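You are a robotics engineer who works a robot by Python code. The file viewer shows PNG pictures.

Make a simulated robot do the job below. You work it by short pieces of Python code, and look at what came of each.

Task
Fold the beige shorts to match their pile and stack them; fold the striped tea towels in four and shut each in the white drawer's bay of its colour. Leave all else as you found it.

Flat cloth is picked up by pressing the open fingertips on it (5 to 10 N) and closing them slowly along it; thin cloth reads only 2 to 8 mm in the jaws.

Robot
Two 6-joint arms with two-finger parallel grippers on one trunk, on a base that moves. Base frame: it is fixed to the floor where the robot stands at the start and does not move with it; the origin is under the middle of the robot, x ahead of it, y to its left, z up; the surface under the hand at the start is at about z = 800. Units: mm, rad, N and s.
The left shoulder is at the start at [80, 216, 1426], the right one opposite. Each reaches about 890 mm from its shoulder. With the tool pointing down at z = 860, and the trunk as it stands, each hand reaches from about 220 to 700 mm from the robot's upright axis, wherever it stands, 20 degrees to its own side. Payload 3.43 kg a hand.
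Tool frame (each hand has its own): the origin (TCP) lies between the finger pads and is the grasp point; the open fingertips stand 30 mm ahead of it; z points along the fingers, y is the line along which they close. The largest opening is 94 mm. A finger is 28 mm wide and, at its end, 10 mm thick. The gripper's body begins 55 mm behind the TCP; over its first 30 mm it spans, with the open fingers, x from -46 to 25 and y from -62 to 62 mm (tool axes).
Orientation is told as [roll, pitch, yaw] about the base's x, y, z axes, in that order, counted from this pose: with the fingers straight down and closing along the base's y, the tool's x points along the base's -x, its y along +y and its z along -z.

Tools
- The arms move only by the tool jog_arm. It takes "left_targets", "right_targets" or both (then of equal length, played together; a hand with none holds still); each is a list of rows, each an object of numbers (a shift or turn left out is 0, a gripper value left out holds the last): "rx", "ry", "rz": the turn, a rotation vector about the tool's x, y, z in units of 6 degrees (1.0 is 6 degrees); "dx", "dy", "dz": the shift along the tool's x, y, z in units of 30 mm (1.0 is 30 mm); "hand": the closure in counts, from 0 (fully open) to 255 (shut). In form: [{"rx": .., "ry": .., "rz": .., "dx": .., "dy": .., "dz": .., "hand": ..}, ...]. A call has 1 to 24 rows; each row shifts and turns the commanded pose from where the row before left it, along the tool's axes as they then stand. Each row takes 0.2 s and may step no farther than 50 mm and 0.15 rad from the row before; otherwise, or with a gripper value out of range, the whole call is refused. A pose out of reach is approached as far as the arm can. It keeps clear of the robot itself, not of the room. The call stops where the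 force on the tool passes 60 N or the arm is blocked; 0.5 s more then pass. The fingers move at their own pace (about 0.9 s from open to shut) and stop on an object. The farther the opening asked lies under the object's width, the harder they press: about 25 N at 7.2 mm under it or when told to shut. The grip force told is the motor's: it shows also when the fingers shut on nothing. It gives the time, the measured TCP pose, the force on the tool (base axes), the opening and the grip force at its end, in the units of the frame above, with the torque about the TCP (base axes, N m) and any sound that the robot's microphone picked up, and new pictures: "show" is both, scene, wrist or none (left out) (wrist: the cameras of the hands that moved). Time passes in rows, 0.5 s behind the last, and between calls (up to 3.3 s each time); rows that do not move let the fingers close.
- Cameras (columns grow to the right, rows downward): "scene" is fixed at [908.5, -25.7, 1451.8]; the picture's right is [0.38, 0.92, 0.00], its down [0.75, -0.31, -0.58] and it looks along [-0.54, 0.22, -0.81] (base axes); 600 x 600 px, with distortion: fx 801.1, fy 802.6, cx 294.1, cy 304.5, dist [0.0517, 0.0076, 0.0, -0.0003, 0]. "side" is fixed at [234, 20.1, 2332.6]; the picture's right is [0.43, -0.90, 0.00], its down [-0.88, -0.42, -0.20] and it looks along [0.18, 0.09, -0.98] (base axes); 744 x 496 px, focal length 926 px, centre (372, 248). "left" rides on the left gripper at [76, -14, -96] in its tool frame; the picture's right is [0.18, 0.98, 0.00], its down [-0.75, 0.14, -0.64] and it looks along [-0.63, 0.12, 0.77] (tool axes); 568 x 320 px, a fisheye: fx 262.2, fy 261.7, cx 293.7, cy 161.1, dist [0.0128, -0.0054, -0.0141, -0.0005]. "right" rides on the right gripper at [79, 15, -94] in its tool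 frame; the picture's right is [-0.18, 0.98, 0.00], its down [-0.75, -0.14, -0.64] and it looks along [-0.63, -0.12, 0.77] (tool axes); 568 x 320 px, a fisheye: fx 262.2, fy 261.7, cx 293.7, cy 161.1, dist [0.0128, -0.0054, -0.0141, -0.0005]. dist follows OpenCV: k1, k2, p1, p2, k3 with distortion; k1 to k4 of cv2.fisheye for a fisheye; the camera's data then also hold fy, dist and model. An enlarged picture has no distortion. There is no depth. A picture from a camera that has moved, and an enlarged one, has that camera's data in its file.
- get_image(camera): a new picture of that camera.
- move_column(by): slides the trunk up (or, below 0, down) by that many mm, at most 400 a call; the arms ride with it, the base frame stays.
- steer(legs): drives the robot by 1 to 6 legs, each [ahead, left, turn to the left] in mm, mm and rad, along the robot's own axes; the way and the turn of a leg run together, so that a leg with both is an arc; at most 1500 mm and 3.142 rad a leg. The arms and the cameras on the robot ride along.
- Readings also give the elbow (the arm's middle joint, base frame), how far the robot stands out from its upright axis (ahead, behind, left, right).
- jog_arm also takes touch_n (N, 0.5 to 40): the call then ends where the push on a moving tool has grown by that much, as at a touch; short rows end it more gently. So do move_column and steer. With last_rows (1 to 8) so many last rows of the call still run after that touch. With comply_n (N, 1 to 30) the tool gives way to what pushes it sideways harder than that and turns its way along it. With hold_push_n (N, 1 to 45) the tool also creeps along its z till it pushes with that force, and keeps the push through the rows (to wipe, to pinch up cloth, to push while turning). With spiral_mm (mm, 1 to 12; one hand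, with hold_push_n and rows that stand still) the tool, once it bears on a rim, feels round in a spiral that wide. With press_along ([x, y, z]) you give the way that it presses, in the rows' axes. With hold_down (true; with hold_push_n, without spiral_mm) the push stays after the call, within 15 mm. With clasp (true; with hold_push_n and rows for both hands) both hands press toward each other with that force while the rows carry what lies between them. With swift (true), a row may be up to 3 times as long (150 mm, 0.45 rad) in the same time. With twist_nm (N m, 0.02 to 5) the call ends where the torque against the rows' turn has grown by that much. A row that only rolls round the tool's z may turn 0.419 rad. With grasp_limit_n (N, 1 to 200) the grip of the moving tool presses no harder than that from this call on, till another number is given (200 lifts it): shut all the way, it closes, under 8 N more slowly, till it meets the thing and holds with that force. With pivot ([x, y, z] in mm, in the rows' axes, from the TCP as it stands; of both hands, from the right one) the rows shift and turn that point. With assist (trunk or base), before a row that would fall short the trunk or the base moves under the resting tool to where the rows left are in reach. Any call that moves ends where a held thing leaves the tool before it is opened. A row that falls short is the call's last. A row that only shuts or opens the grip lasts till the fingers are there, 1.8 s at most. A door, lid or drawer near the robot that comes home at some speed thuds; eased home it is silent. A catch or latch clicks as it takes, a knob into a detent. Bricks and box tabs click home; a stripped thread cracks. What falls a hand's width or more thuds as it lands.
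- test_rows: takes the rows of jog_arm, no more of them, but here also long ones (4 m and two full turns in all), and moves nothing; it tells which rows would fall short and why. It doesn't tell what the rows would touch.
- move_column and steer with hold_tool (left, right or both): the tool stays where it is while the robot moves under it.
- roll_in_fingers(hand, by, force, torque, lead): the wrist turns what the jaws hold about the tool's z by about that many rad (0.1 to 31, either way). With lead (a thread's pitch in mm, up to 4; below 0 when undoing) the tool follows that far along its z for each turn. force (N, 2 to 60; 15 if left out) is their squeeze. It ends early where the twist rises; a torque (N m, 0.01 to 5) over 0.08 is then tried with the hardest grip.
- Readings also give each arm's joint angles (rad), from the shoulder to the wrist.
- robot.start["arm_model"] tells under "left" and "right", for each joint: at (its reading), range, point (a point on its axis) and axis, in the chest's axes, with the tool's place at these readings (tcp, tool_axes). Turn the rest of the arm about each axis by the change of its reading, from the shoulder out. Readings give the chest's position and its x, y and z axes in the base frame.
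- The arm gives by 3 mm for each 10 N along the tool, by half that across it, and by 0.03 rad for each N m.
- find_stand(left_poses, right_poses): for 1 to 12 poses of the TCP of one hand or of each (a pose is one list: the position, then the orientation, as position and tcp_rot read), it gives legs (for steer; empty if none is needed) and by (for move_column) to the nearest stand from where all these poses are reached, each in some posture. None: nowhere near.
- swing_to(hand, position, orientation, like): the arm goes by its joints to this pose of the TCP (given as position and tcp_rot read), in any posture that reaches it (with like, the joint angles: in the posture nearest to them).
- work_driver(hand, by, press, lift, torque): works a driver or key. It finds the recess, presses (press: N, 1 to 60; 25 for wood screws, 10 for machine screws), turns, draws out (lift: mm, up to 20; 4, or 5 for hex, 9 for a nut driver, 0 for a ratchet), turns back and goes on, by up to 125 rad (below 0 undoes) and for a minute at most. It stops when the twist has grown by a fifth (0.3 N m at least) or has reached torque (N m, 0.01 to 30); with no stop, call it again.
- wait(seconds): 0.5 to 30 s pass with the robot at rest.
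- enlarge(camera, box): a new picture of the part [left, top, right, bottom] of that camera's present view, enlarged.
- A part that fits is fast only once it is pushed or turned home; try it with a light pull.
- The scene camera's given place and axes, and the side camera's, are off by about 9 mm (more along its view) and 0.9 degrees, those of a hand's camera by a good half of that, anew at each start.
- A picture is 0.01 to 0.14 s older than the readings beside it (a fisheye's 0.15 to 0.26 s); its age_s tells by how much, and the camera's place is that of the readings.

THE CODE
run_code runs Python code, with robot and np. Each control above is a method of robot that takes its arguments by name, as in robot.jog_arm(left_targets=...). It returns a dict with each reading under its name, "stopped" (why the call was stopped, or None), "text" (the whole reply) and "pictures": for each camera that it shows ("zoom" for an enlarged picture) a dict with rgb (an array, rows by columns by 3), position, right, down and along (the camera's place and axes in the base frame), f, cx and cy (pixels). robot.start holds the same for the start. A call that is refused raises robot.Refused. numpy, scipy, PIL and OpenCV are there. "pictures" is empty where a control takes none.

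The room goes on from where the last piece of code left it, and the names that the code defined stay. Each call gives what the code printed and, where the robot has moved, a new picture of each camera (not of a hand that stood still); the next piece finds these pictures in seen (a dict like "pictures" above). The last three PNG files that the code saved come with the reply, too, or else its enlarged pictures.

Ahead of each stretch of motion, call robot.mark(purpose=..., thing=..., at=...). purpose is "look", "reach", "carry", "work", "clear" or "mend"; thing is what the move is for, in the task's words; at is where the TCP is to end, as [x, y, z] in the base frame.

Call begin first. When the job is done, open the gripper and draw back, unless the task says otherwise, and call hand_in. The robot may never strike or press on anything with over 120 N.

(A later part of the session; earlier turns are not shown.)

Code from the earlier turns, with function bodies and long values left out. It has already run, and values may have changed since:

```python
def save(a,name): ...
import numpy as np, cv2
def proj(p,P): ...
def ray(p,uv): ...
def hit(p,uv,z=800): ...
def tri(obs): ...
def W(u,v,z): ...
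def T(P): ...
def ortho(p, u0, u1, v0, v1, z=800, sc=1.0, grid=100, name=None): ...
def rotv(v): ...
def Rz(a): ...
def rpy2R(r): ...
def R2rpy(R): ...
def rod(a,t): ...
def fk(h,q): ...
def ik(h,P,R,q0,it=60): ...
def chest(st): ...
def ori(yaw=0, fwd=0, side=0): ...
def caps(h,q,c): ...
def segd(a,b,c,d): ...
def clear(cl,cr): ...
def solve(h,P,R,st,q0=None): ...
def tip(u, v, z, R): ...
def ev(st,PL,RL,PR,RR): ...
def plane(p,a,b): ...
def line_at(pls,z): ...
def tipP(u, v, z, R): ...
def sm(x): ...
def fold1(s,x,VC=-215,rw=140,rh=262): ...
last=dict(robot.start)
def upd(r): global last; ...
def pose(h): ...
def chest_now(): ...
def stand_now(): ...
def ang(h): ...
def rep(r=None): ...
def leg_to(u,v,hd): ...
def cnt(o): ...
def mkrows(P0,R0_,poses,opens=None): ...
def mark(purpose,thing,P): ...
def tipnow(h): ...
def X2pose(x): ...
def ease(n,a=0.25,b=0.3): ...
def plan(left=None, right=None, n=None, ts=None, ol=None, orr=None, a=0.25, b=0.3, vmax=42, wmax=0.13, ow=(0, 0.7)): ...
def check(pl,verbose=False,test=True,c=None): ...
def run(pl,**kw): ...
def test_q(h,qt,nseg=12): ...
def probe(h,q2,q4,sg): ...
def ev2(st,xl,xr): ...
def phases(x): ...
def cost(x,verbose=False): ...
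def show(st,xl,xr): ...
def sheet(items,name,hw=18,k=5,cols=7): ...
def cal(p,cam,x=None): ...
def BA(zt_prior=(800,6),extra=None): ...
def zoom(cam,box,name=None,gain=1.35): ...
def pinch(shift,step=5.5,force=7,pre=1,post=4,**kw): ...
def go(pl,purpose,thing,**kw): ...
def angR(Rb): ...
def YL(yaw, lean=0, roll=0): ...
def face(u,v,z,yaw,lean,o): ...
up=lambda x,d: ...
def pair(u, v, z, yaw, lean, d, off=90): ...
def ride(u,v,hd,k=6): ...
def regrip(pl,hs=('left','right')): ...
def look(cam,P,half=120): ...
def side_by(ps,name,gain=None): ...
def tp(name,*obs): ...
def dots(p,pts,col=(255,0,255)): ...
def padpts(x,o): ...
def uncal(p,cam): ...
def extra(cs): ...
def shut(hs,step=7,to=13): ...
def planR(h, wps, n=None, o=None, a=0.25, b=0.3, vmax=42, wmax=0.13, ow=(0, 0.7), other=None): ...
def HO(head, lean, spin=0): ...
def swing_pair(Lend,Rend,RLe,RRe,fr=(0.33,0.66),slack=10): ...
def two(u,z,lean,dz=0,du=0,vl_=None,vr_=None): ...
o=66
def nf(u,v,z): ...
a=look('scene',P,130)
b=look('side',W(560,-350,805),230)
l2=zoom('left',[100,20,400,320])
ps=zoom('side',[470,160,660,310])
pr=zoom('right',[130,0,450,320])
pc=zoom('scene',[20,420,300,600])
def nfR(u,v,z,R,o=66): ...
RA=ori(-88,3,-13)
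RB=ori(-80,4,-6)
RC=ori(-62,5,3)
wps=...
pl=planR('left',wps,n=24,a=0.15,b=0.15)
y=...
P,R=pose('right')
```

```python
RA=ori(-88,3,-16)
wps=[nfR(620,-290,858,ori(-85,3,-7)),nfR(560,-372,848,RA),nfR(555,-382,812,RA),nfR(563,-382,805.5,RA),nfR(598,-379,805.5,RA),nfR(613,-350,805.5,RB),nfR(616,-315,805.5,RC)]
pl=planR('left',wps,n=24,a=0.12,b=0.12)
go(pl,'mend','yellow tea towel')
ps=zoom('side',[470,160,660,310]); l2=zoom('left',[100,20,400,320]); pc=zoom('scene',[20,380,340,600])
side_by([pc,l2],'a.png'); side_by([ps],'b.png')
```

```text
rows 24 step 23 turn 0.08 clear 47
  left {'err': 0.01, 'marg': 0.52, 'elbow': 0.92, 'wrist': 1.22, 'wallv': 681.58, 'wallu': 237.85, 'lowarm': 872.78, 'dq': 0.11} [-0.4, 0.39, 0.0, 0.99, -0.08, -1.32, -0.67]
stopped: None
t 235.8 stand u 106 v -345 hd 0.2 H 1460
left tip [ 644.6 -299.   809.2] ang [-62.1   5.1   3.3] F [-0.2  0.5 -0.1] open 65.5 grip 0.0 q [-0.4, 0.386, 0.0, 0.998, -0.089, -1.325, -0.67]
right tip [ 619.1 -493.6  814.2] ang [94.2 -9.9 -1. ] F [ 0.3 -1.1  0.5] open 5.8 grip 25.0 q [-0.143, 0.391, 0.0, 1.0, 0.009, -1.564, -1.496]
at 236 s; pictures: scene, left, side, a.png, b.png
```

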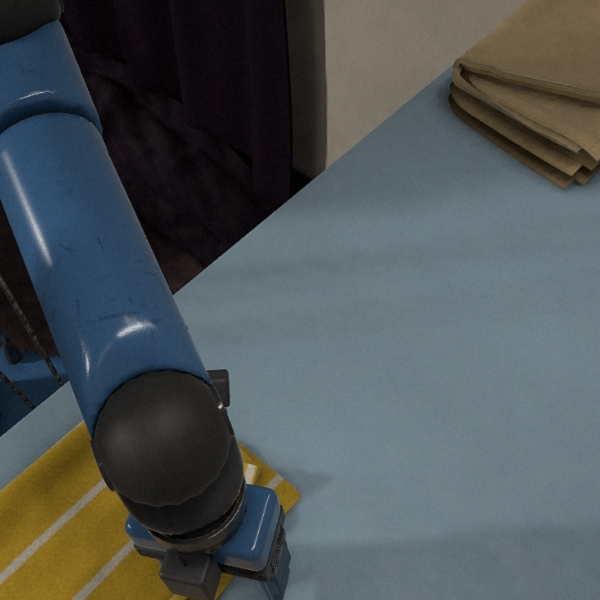

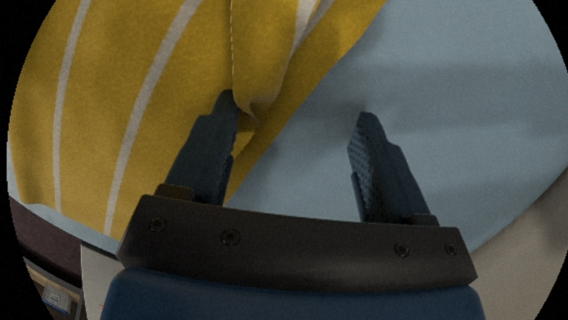

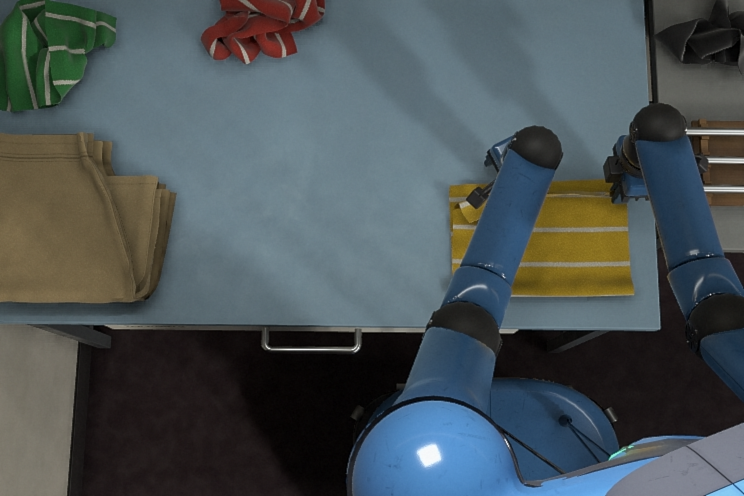

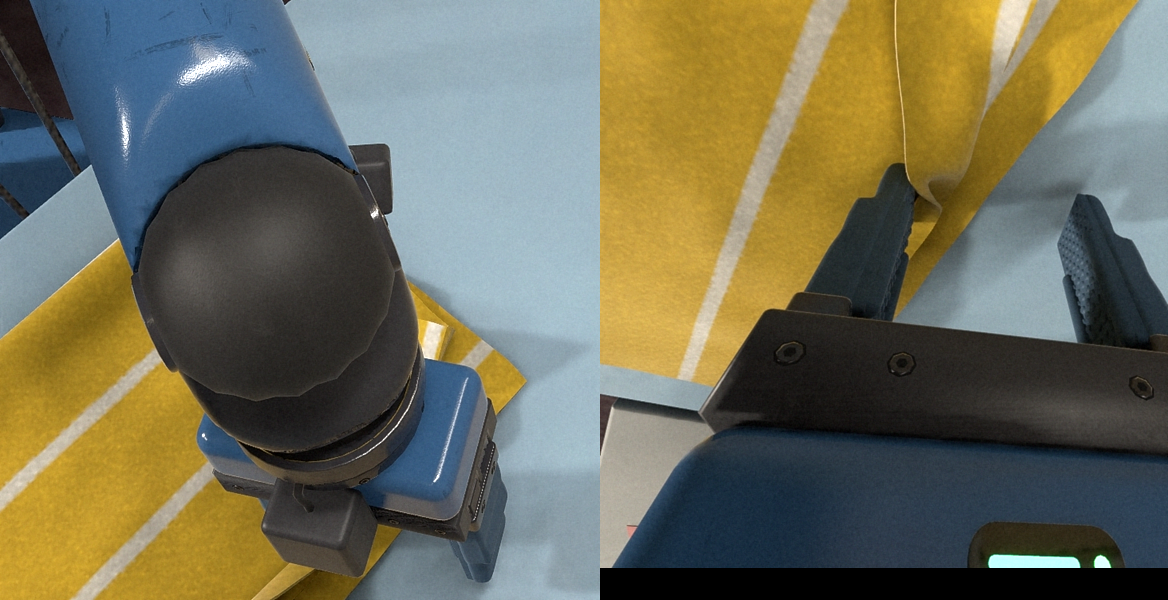

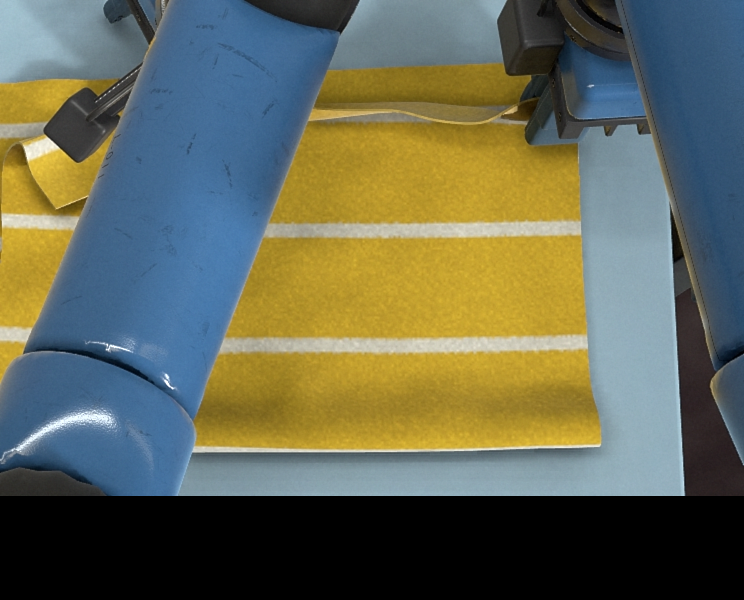

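```python
RD=ori(-66,6,4)
wps=[nfR(617,-280,805.5,RC),nfR(619,-250,805.5,RC),nfR(630,-232,805.8,RD),nfR(646,-226,807,RD)]
pl=planR('left',wps,n=12,a=0.15,b=0.2)
go(pl,'mend','yellow tea towel')
ps=zoom('side',[440,150,660,310]); l2=zoom('left',[100,0,400,300]); pc=zoom('scene',[20,380,340,600])
side_by([pc,l2],'a.png'); side_by([ps],'b.png')
```

```text
rows 12 step 11 turn 0.04 clear 82
  left {'err': 0.04, 'marg': 0.66, 'elbow': 1.0, 'wrist': 1.3, 'wallv': 681.72, 'wallu': 265.29, 'lowarm': 872.58, 'dq': 0.04} [-0.22, 0.39, 0.0, 1.0, -0.09, -1.3, -0.92]
stopped: None
t 242.4 stand u 106 v -345 hd 0.2 H 1460
left tip [ 675.7 -213.2  811.1] ang [-66.1   6.    4. ] F [-1.4  2.1  1. ] open 65.5 grip 0.1 q [-0.216, 0.389, 0.0, 0.998, -0.093, -1.3, -0.923]
right tip [ 619.3 -493.6  814.2] ang [94.2 -9.8 -0.9] F [ 0.5 -1.6 -1.2] open 5.8 grip 24.7 q [-0.143, 0.391, 0.0, 1.0, 0.009, -1.564, -1.496]
at 243 s; pictures: scene, left, side, a.png, b.png
```

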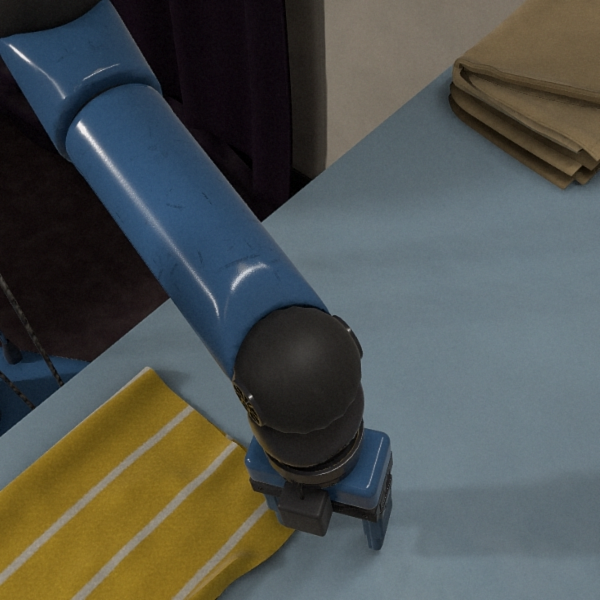

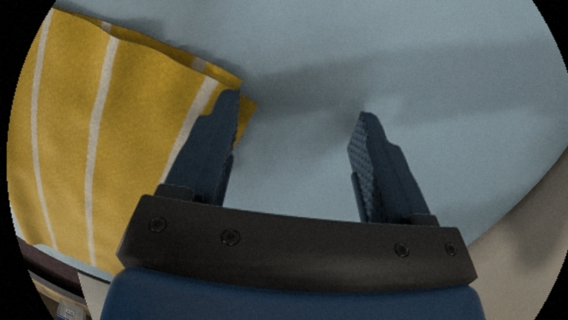

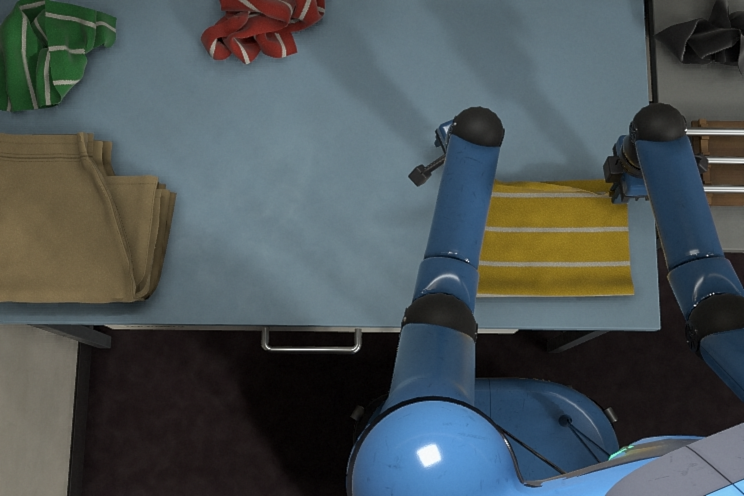

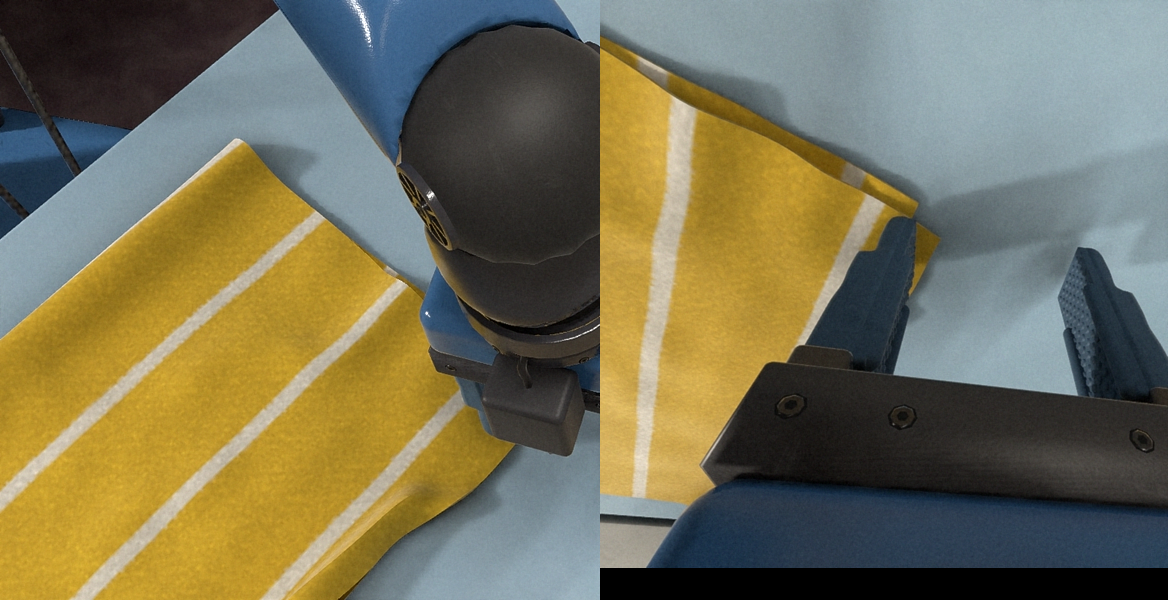

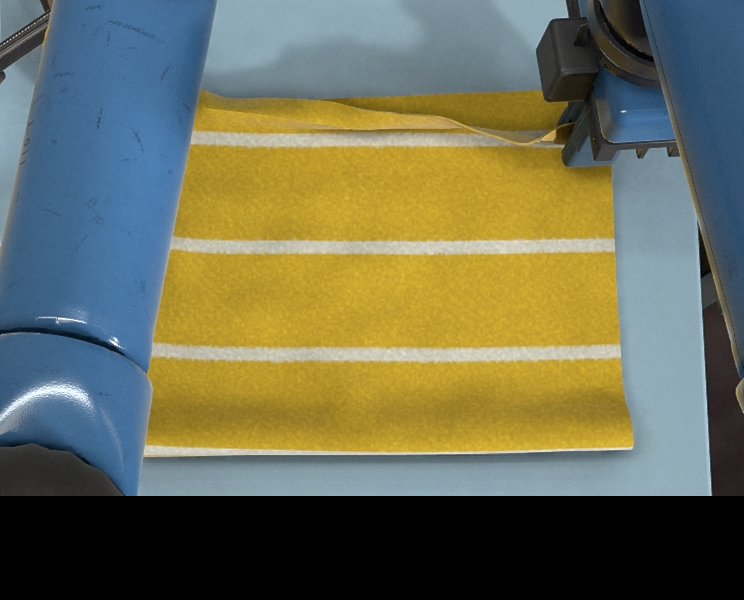

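```python
def nfr(u,v,z,R,o):
    y=T(R[:,1]); y=y*np.sign(y[0]); x=T(R[:,0])
    return tuple(np.array([u,v,z+14*abs(x[2])])+y*o/2)+(R,)
R1_=ori(94,-4,0); R2_=ori(97,4,0)
tl=tipnow('left')
wr=[nfr(608,-493,812,R1_,22),nfr(607,-490,806.3,R2_,38),nfr(632,-480,805.8,R2_,44),nfr(660,-472,806.3,R2_,44),nfr(678,-462,850,ori(97,8,0),44)]
Rl=pose('left')[1]
wl=[(tl[0]+1,tl[1]+1,tl[2]+10,Rl),(tl[0]+2,tl[1]+4,tl[2]+28,Rl),(tl[0]+3,tl[1]+14,tl[2]+50,Rl),(tl[0]+3,tl[1]+30,tl[2]+70,Rl),(tl[0],tl[1]+60,tl[2]+95,Rl)]
mark('clear','yellow tea towel',W(*wr[-1][:3])-30*wr[-1][3][:,2])
r=upd(robot.jog_arm(right_targets=[{'hand':cnt(13)}]))
pl=planR('right',wr,n=18,o=44,ow=(0,0.35),other=('left',wl,None),a=0.1,b=0.15)
for p,rw in zip(pl['poses']['right'],pl['rows']['right']):
    y=T(p[1][:,1]); y=y*np.sign(y[0]); o_=94*(1-rw.get('hand',0)/255); print((T(p[0]+30*p[1][:,2])-y*o_/2).round(1),round(o_))
go(pl,'clear','yellow tea towel',at='right')
ps=zoom('side',[440,150,660,310]); l2=zoom('right',[100,0,460,320]); pc=zoom('scene',[20,340,360,600])
side_by([pc,l2],'a.png'); side_by([ps],'b.png')
```

```text
[ 610.3 -494.   815.3] 18
[ 607.6 -493.8  814.2] 22
[ 605.1 -493.4  813. ] 28
[ 603.  -493.1  811.6] 32
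[ 601.4 -492.8  809.8] 38
[ 600.7 -492.3  808. ] 42
[ 602.4 -491.2  806.7] 44
[ 606.4 -489.3  806. ] 44
[ 617.2 -485.2  805.9] 44
[ 630.2 -480.6  805.9] 44
[ 642.1 -477.1  806.1] 44
[ 654.1 -474.   806.3] 44
[ 661.9 -471.1  806.8] 44
[ 667.7 -468.4  811.5] 44
[ 672.7 -465.8  821.1] 44
[ 676.2 -463.7  833.9] 44
[ 677.8 -462.4  845.6] 44
[ 678.1 -462.   850.2] 44
rows 18 step 14 turn 0.04 clear 159
  right {'err': 0.04, 'marg': 0.45, 'elbow': 0.91, 'wrist': 1.28, 'wallv': 1012.11, 'wallu': 246.72, 'lowarm': 872.5, 'dq': 0.07} [-0.2, 0.4, 0.0, 1.11, -0.03, -1.38, -1.48]
  left {'err': 0.04, 'marg': 0.38, 'elbow': 1.0, 'wrist': 1.3, 'wallv': 673.26, 'wallu': 262.36, 'lowarm': 874.62, 'dq': 0.04} [-0.09, 0.32, 0.0, 1.4, -0.08, -1.62, -1.08]
stopped: None
t 247.7 stand u 106 v -345 hd 0.2 H 1460
left tip [ 676.3 -152.6  906.6] ang [-66.1   6.    4. ] F [-1.7  0.1 -0.5] open 65.5 grip 0.0 q [-0.089, 0.319, 0.0, 1.405, -0.077, -1.627, -1.08]
right tip [ 699.3 -459.5  853.1] ang [97.   7.6 -0.1] F [-1.5 -0.7  0.4] open 43.0 grip 0.2 q [-0.202, 0.407, 0.0, 1.105, -0.03, -1.382, -1.484]
at 248 s; pictures: scene, right, left, side, a.png, b.png
```

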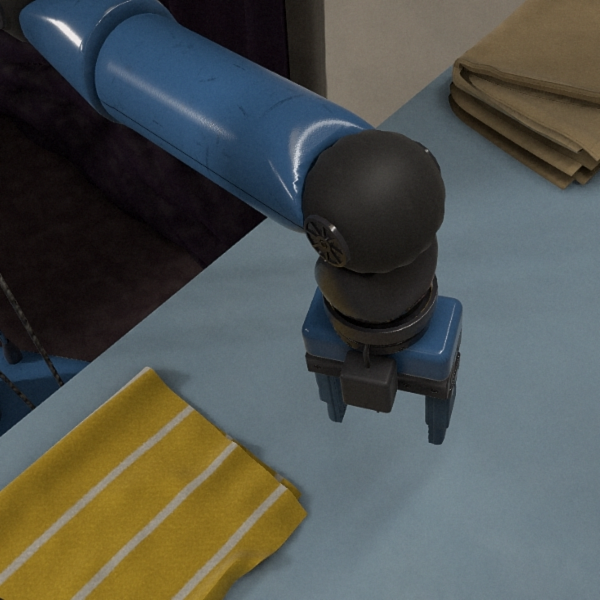

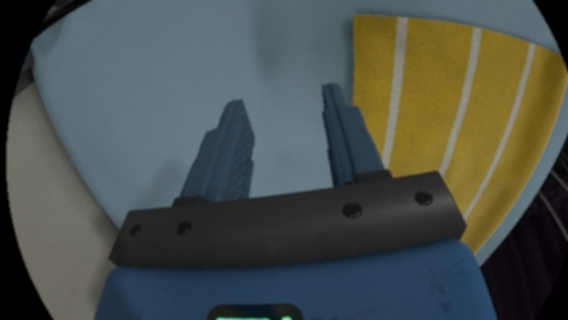

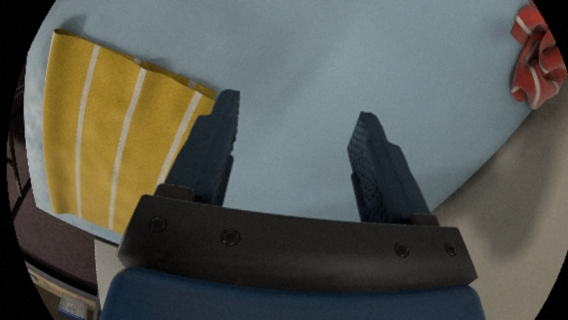

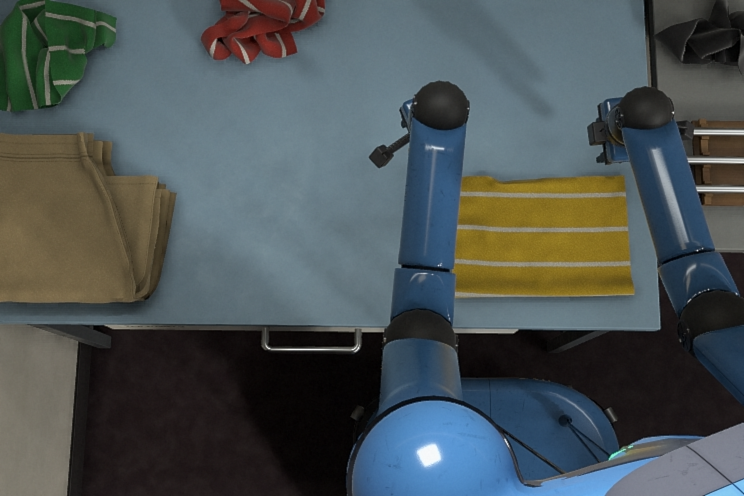

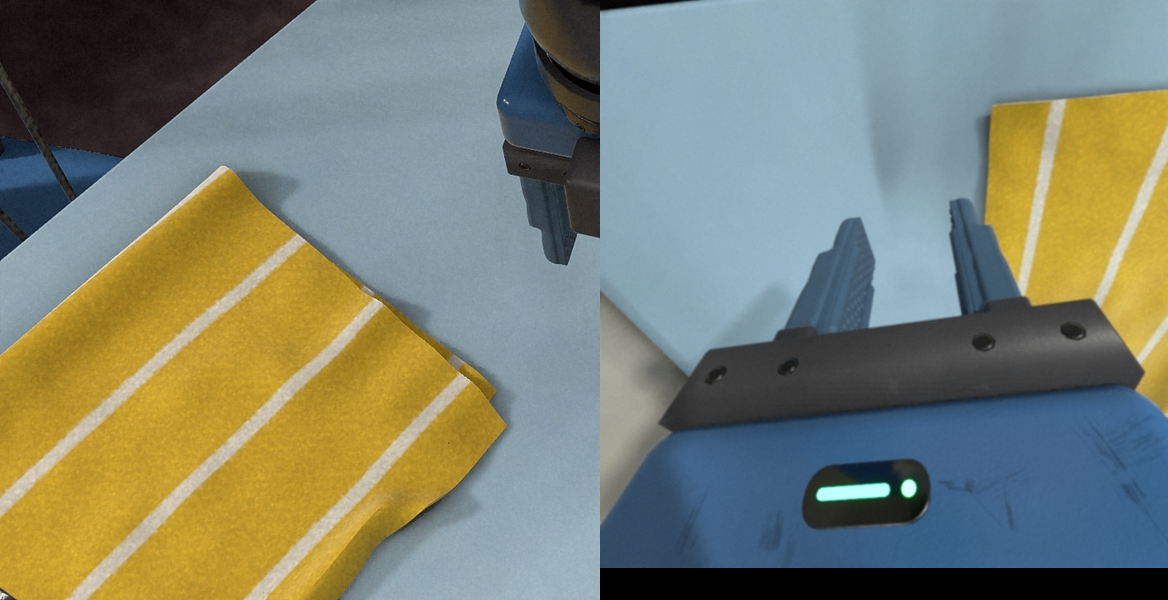

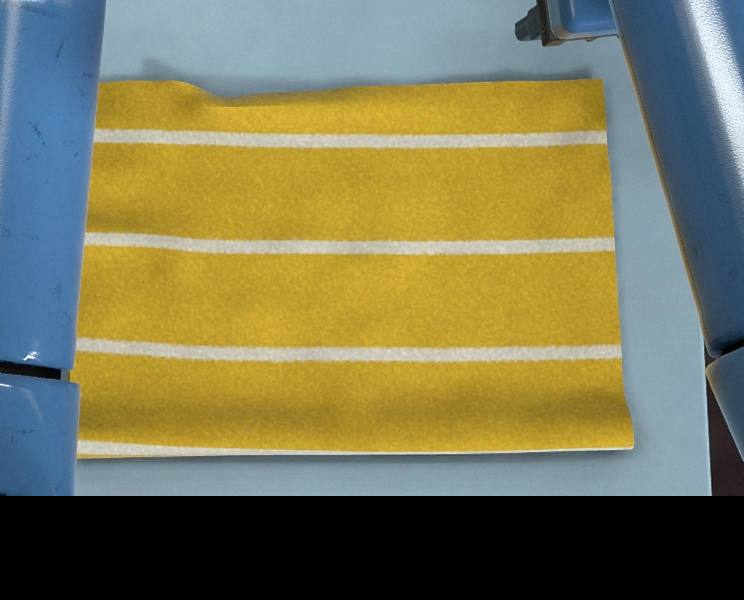

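```python
pr_=zoom('side',[190,0,340,100]); pl_=zoom('left',[470,0,568,130])
side_by([pr_,pl_],'a.png')
ortho(pr_,830,1010,-10,250,z=810,sc=4,grid=50,name='b.png')
pg_=zoom('side',[0,0,165,120]); side_by([pg_],'c.png')
```

```text
at 248 s; pictures: a.png, b.png, c.png
```

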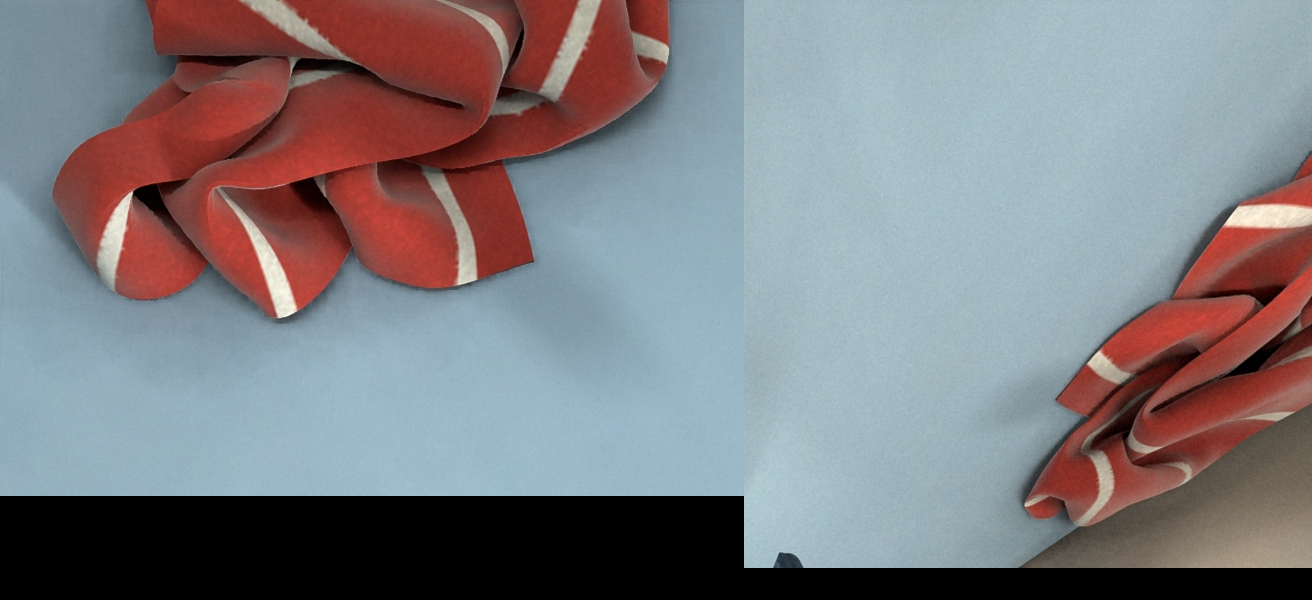

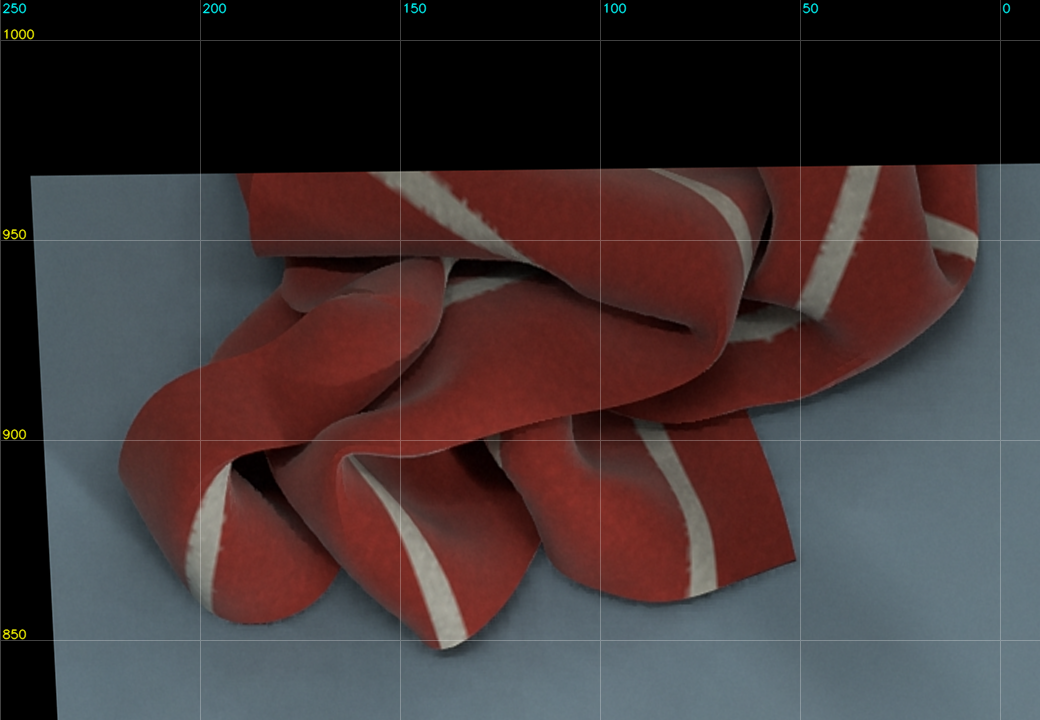

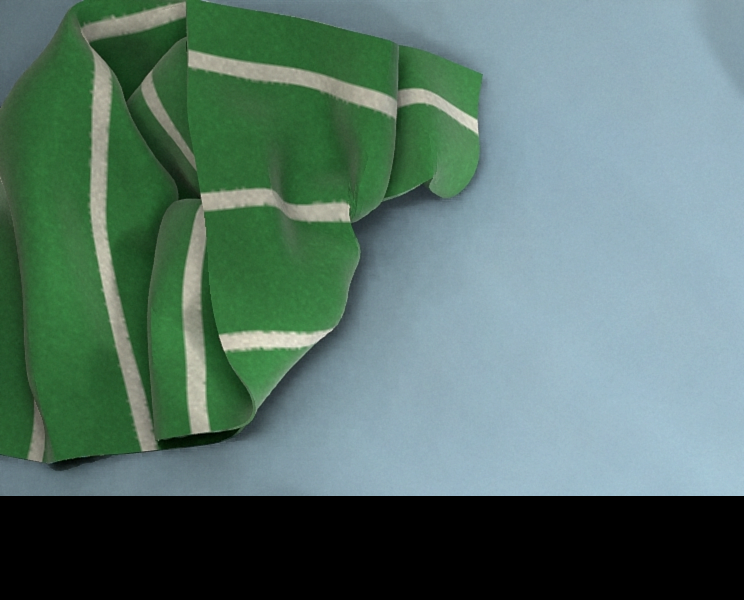

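```python
def reach1(h,st,x,q0=None):
    c=chest((st[0],st[1],np.radians(st[2]),st[3])); P,R=X2pose(x) if len(x)==6 else (W(*x[:3])-30*x[3][:,2],x[3])
    q,e,m,cp=solve(h,P,R,c,np.array(last[h+'_joint angles']) if q0 is None else q0)
    return q,e,m.min(),min(min(a[2],b[2])-r for a,b,r in cp[:6])
for st in [(120,60,0,1300),(120,120,0,1300),(120,120,10,1300),(120,60,10,1300),(120,60,15,1250),(120,60,15,1330),(120,120,15,1330),(120,20,20,1300)]:
    out=[]
    for ln in (10,15,20,25,30):
        q,e,m,lo=reach1('right',st,[884,70,803]+YL(20,ln)); out.append('%d: e%.0f el%.2f m%.2f'%(ln,e,q[3],m))
    print(st,' | '.join(out))
```

```text
(120, 60, 0, 1300) 10: e326 el0.25 m0.22 | 15: e163 el0.25 m0.22 | 20: e18 el0.44 m0.41 | 25: e0 el0.32 m0.28 | 30: e0 el0.61 m0.58
(120, 120, 0, 1300) 10: e154 el0.25 m0.22 | 15: e31 el0.60 m0.56 | 20: e0 el0.34 m0.31 | 25: e0 el0.64 m0.61 | 30: e0 el0.79 m0.75
(120, 120, 10, 1300) 10: e0 el0.47 m0.44 | 15: e0 el0.73 m0.69 | 20: e0 el0.88 m0.75 | 25: e0 el0.99 m0.80 | 30: e0 el1.08 m0.87
(120, 60, 10, 1300) 10: e109 el0.25 m0.22 | 15: e0 el0.52 m0.48 | 20: e0 el0.74 m0.70 | 25: e0 el0.88 m0.84 | 30: e0 el0.98 m0.92
(120, 60, 15, 1250) 10: e0 el0.78 m0.53 | 15: e0 el0.94 m0.55 | 20: e0 el1.07 m0.59 | 25: e0 el1.17 m0.64 | 30: e0 el1.25 m0.71
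(120, 60, 15, 1330) 10: e73 el0.25 m0.22 | 15: e0 el0.60 m0.57 | 20: e0 el0.78 m0.75 | 25: e0 el0.91 m0.87 | 30: e0 el1.00 m0.96
(120, 120, 15, 1330) 10: e0 el0.56 m0.53 | 15: e0 el0.77 m0.74 | 20: e0 el0.91 m0.79 | 25: e0 el1.01 m0.85 | 30: e0 el1.09 m0.92
(120, 20, 20, 1300) 10: e0 el0.63 m0.60 | 15: e0 el0.82 m0.69 | 20: e0 el0.96 m0.72 | 25: e0 el1.06 m0.78 | 30: e0 el1.14 m0.85
at 248 s; pictures: none, as the robot has not moved
```

```python
def rel(w,st):
    # pose w=(u,v,z,R) meant for stand st=(u,v,hd_deg,H) -> the same arm posture at the present stand
    c1=chest((st[0],st[1],np.radians(st[2]),st[3])); c0=chest_now(); M=c0[1]@c1[1].T
    return (*T(c0[0]+M@(W(*w[:3])-c1[0])),M@w[3])
ST=(118,80,10,1290)
RP=HO(20,12,0)
wR=rel((862,62,885,RP),ST); wL=rel((540,290,960,HO(-30,50,0)),ST)
print(np.round(wR[:3]),np.round(wL[:3]))
tl=tipnow('left'); tr=tipnow('right')
pl=planR('right',[wR],o=44,other=('left',[wL],50))
check(pl)
```

```text
[ 836. -489. 1055.] [ 557. -209. 1130.]
rows 15 step 21 turn 0.13 clear 199
  right {'err': 0.02, 'marg': 0.38, 'elbow': 1.02, 'wrist': 1.39, 'wallv': 1013.7, 'wallu': 137.51, 'lowarm': 918.88, 'dq': 0.12} [-0.1, 0.81, 0.0, 1.02, 0.02, -1.63, -0.07]
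  left {'err': 0.02, 'marg': 0.1, 'elbow': 1.43, 'wrist': 1.62, 'wallv': 655.06, 'wallu': 267.92, 'lowarm': 973.2, 'dq': 0.11} [0.14, -0.17, 0.0, 2.47, 0.61, -1.62, -0.59]
  test: every row is in reach
at 248 s; pictures: scene, side
```

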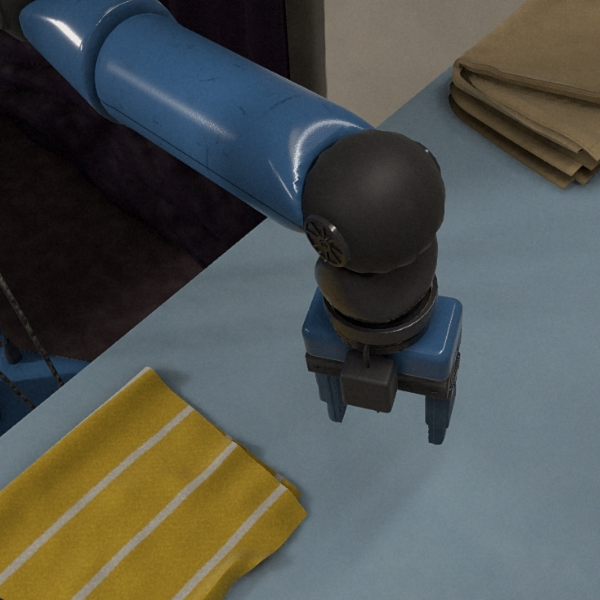

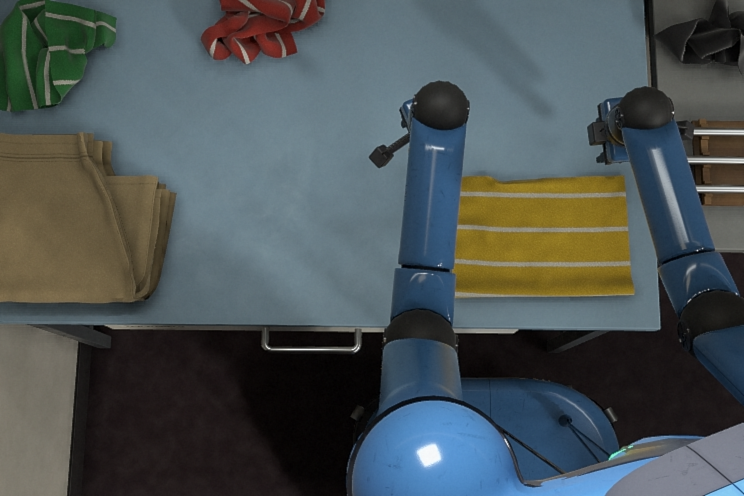

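```python
wL=rel((590,320,960,HO(-30,50,0)),ST)
pl=planR('right',[wR],o=44,other=('left',[wL],50))
go(pl,'reach','red tea towel',at='right')
lg=ride(*ST[:3]); print(lg)
```

```text
rows 15 step 20 turn 0.13 clear 199
  right {'err': 0.02, 'marg': 0.38, 'elbow': 1.02, 'wrist': 1.39, 'wallv': 1013.7, 'wallu': 137.51, 'lowarm': 918.88, 'dq': 0.12} [-0.1, 0.81, 0.0, 1.02, 0.02, -1.63, -0.07]
  left {'err': 0.02, 'marg': 0.25, 'elbow': 1.43, 'wrist': 1.63, 'wallv': 634.0, 'wallu': 266.98, 'lowarm': 973.2, 'dq': 0.09} [0.19, -0.01, 0.0, 2.31, 0.64, -1.64, -0.62]
stopped: None
t 251.2 stand u 106 v -345 hd 0.2 H 1460
left tip [ 611.7 -188.3 1130.2] ang [-51.8  35.7 -37.1] F [ 0.6  1.  -0.2] open 50.6 grip 0.1 q [0.185, -0.009, 0.0, 2.313, 0.634, -1.644, -0.607]
right tip [ 835.  -489.7 1055.2] ang [10.6 12.   2.4] F [-1.   0.1 -0.2] open 43.0 grip 0.1 q [-0.096, 0.806, 0.0, 1.035, 0.021, -1.63, -0.077]
[ 113. -274.    2.] [ 614. -103. 1130.] 554 372 [ 846. -398. 1055.] 933 127
[ 118. -203.    3.] [ 614.  -19. 1130.] 473 372 [ 854. -307. 1055.] 842 117
[ 121. -133.    5.] [ 612.   66. 1130.] 392 375 [ 860. -215. 1055.] 751 110
[122. -62.   7.] [ 607.  151. 1130.] 312 380 [ 863. -123. 1055.] 660 106
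[121.   9.   8.] [ 600.  236. 1130.] 231 387 [ 864.  -31. 1055.] 568 105
[118.  80.  10.] [ 590.  320. 1130.] 151 397 [ 862.   61. 1055.] 477 106
[50.14412502156897, 422.34084099010903, 0.17081052456051962]
at 251 s; pictures: scene, right, left, side
```

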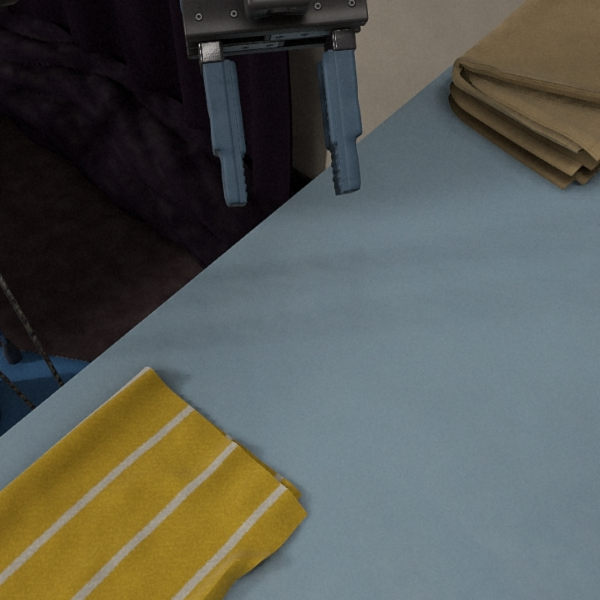

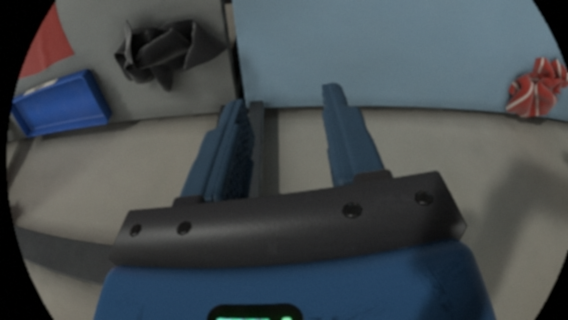

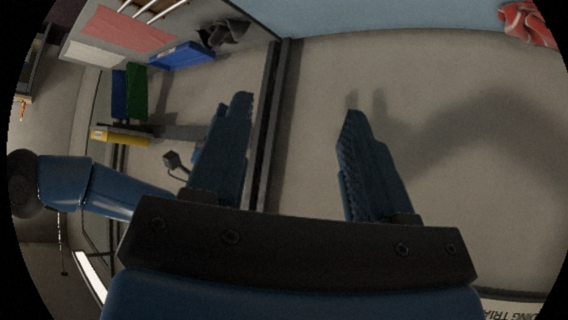

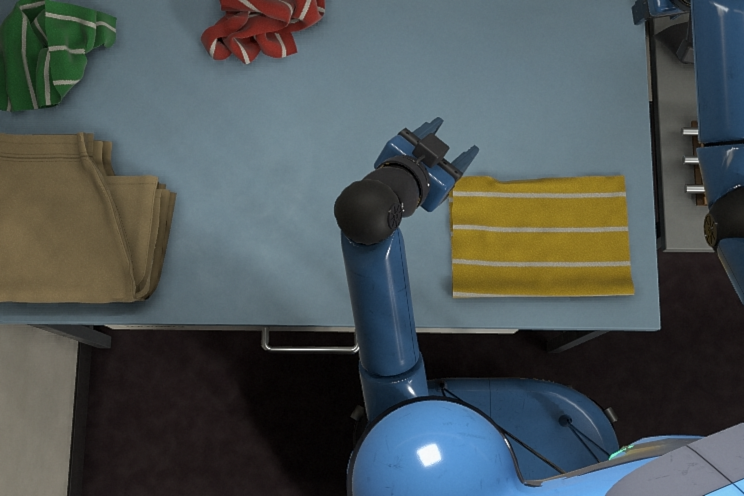

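```python
YEL=zoom('side',[440,160,650,310]); HND=zoom('side',[240,300,390,380])
mark('reach','red tea towel',W(862,62,885)-30*RP[:,2])
r=upd(robot.steer(legs=[lg])); rep(r)
P=W(880,70,805)
pa=cal(robot.get_image(camera='right')['pictures']['right'],'right'); RA1=look('right',W(920,100,820),150)
side_by([RA1],'a.png')
```

```text
stopped: None
t 254.5 stand u 116 v 81 hd 10.3 H 1460
left tip [ 587.1  323.2 1129.8] ang [-41.4  41.7 -30.6] F [-1.7 -0.3  0.5] open 50.6 grip 0.0 q [0.185, -0.012, 0.0, 2.313, 0.635, -1.637, -0.611]
right tip [ 859.4   66.3 1055.7] ang [20.9 11.3  4.4] F [-1.3 -1.5 -0.5] open 43.0 grip 0.0 q [-0.098, 0.806, 0.0, 1.037, 0.021, -1.63, -0.077]
at 254 s; pictures: scene, right, left, side, a.png
```

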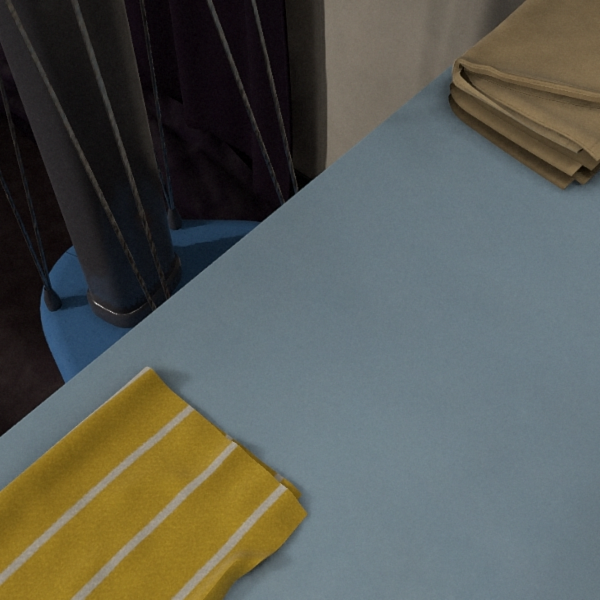

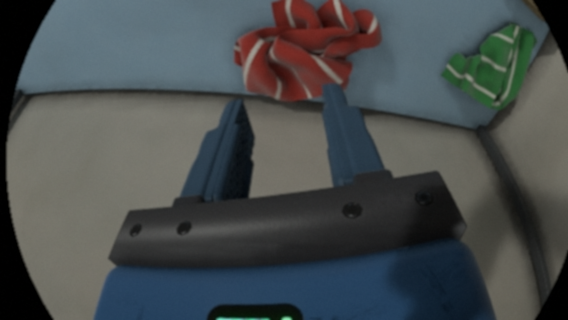

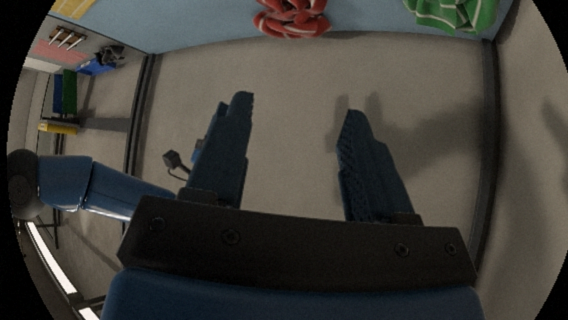

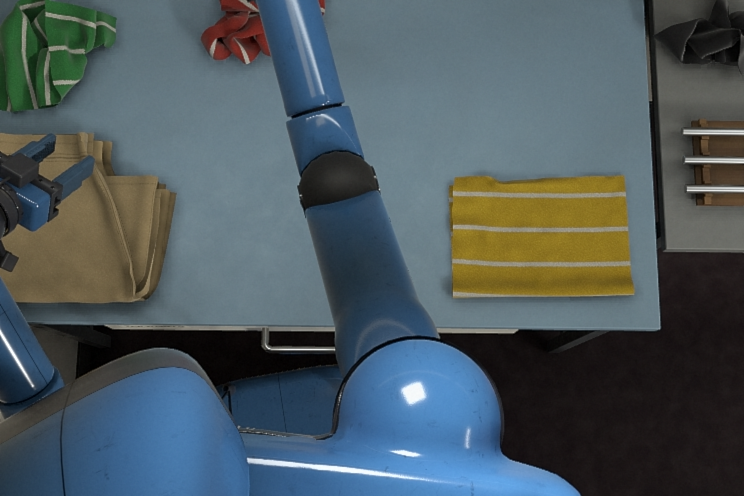

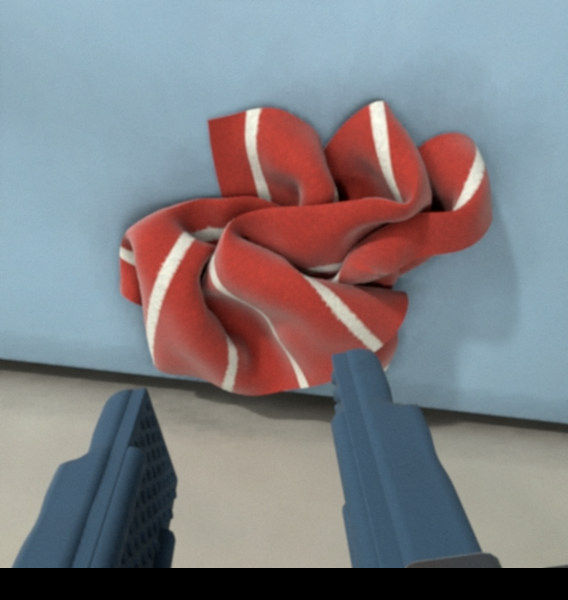

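```python
r=upd(robot.move_column(by=-170)); rep(r)
RA2=look('right',W(890,80,810),80); RL2=look('left',W(890,80,810),110)
side_by([RA2,RL2],'a.png')
```

```text
stopped: None
t 257.1 stand u 116 v 80 hd 10.3 H 1290
left tip [586.8 321.5 960.6] ang [-41.4  41.7 -30.6] F [ 0.7 -0.4 -1.2] open 50.6 grip 0.1 q [0.185, -0.012, 0.0, 2.316, 0.635, -1.639, -0.609]
right tip [859.6  64.5 886.4] ang [20.9 11.4  4.5] F [-0.9 -2.   0.9] open 43.0 grip 0.0 q [-0.098, 0.806, 0.0, 1.038, 0.021, -1.634, -0.077]
at 257 s; pictures: scene, right, left, side, a.png
```

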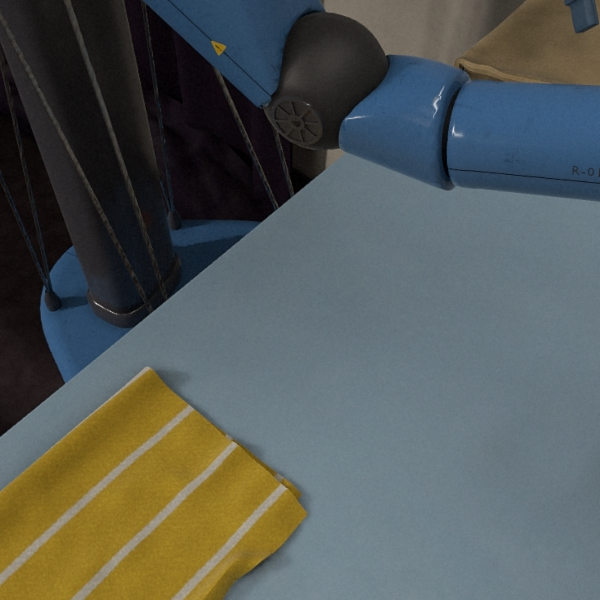

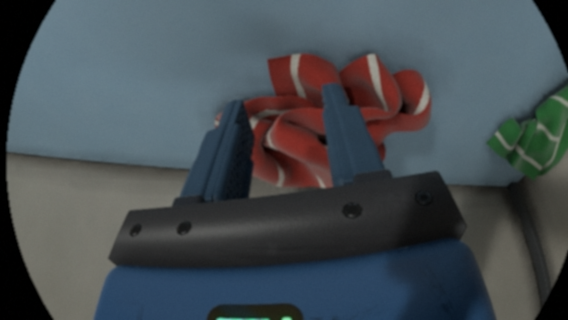

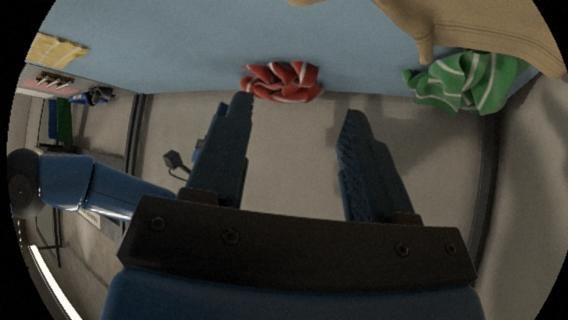

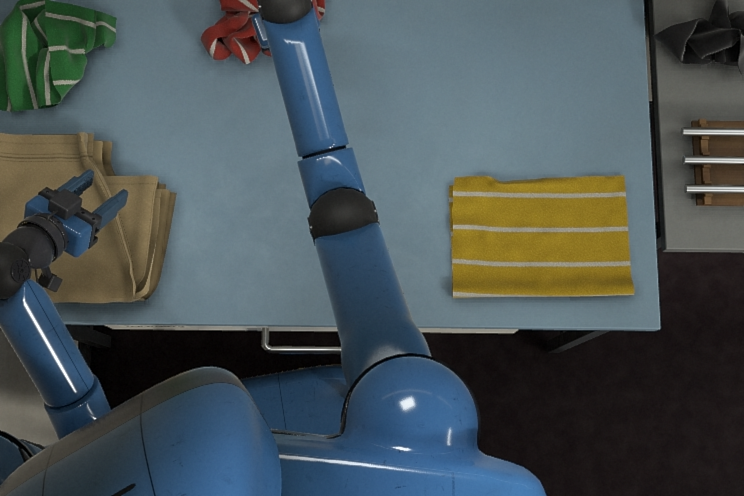

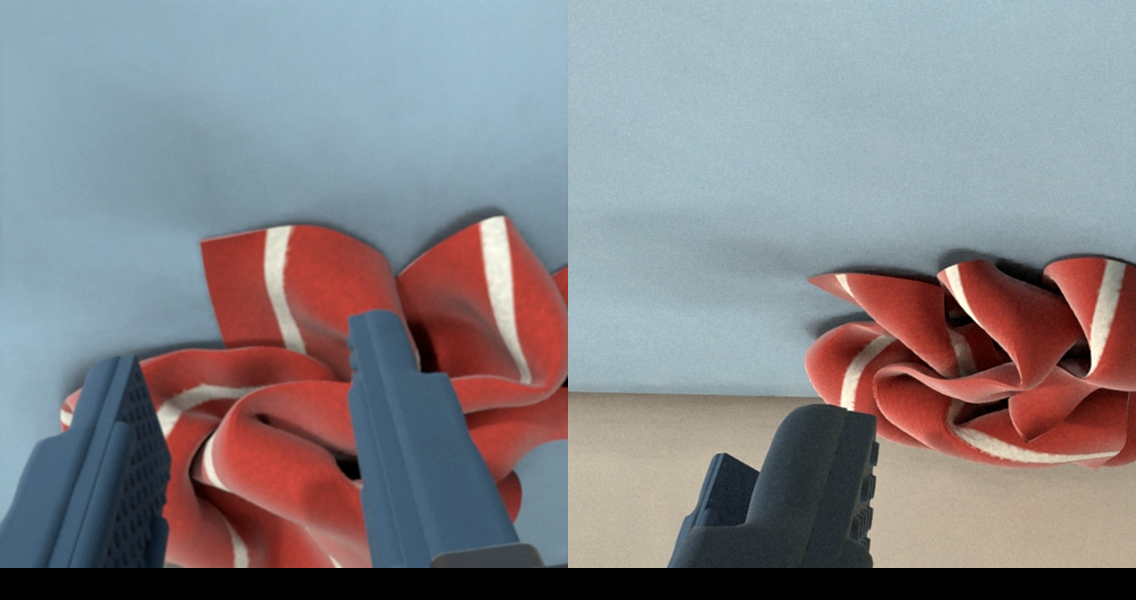

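```python
tp('R1',(RA2,(200,241)),(RL2,(807-568,280)),(RA1,(208,120)),(pr_,(535,263)))
tp('R1 stripe',(RA2,(279,228)),(RL2,(841-568,274)),(RA1,(253,110)),(pr_,(467,283)))
RL3=zoom('left',[235,45,335,115]); RA3=zoom('right',[240,40,440,200])
side_by([RL3,RA3],'a.png'); 
RA1b=look('right',W(920,150,830),70)
side_by([RA1,pr_],'b.png')
```

```text
R1 [875.5  52.  799.6] [0.7, 0.9, 2.1, 1.8]
R1 stripe [867.   75.2 801. ] [0.6, 0.6, 1.6, 1.6]
at 257 s; pictures: a.png, b.png
```

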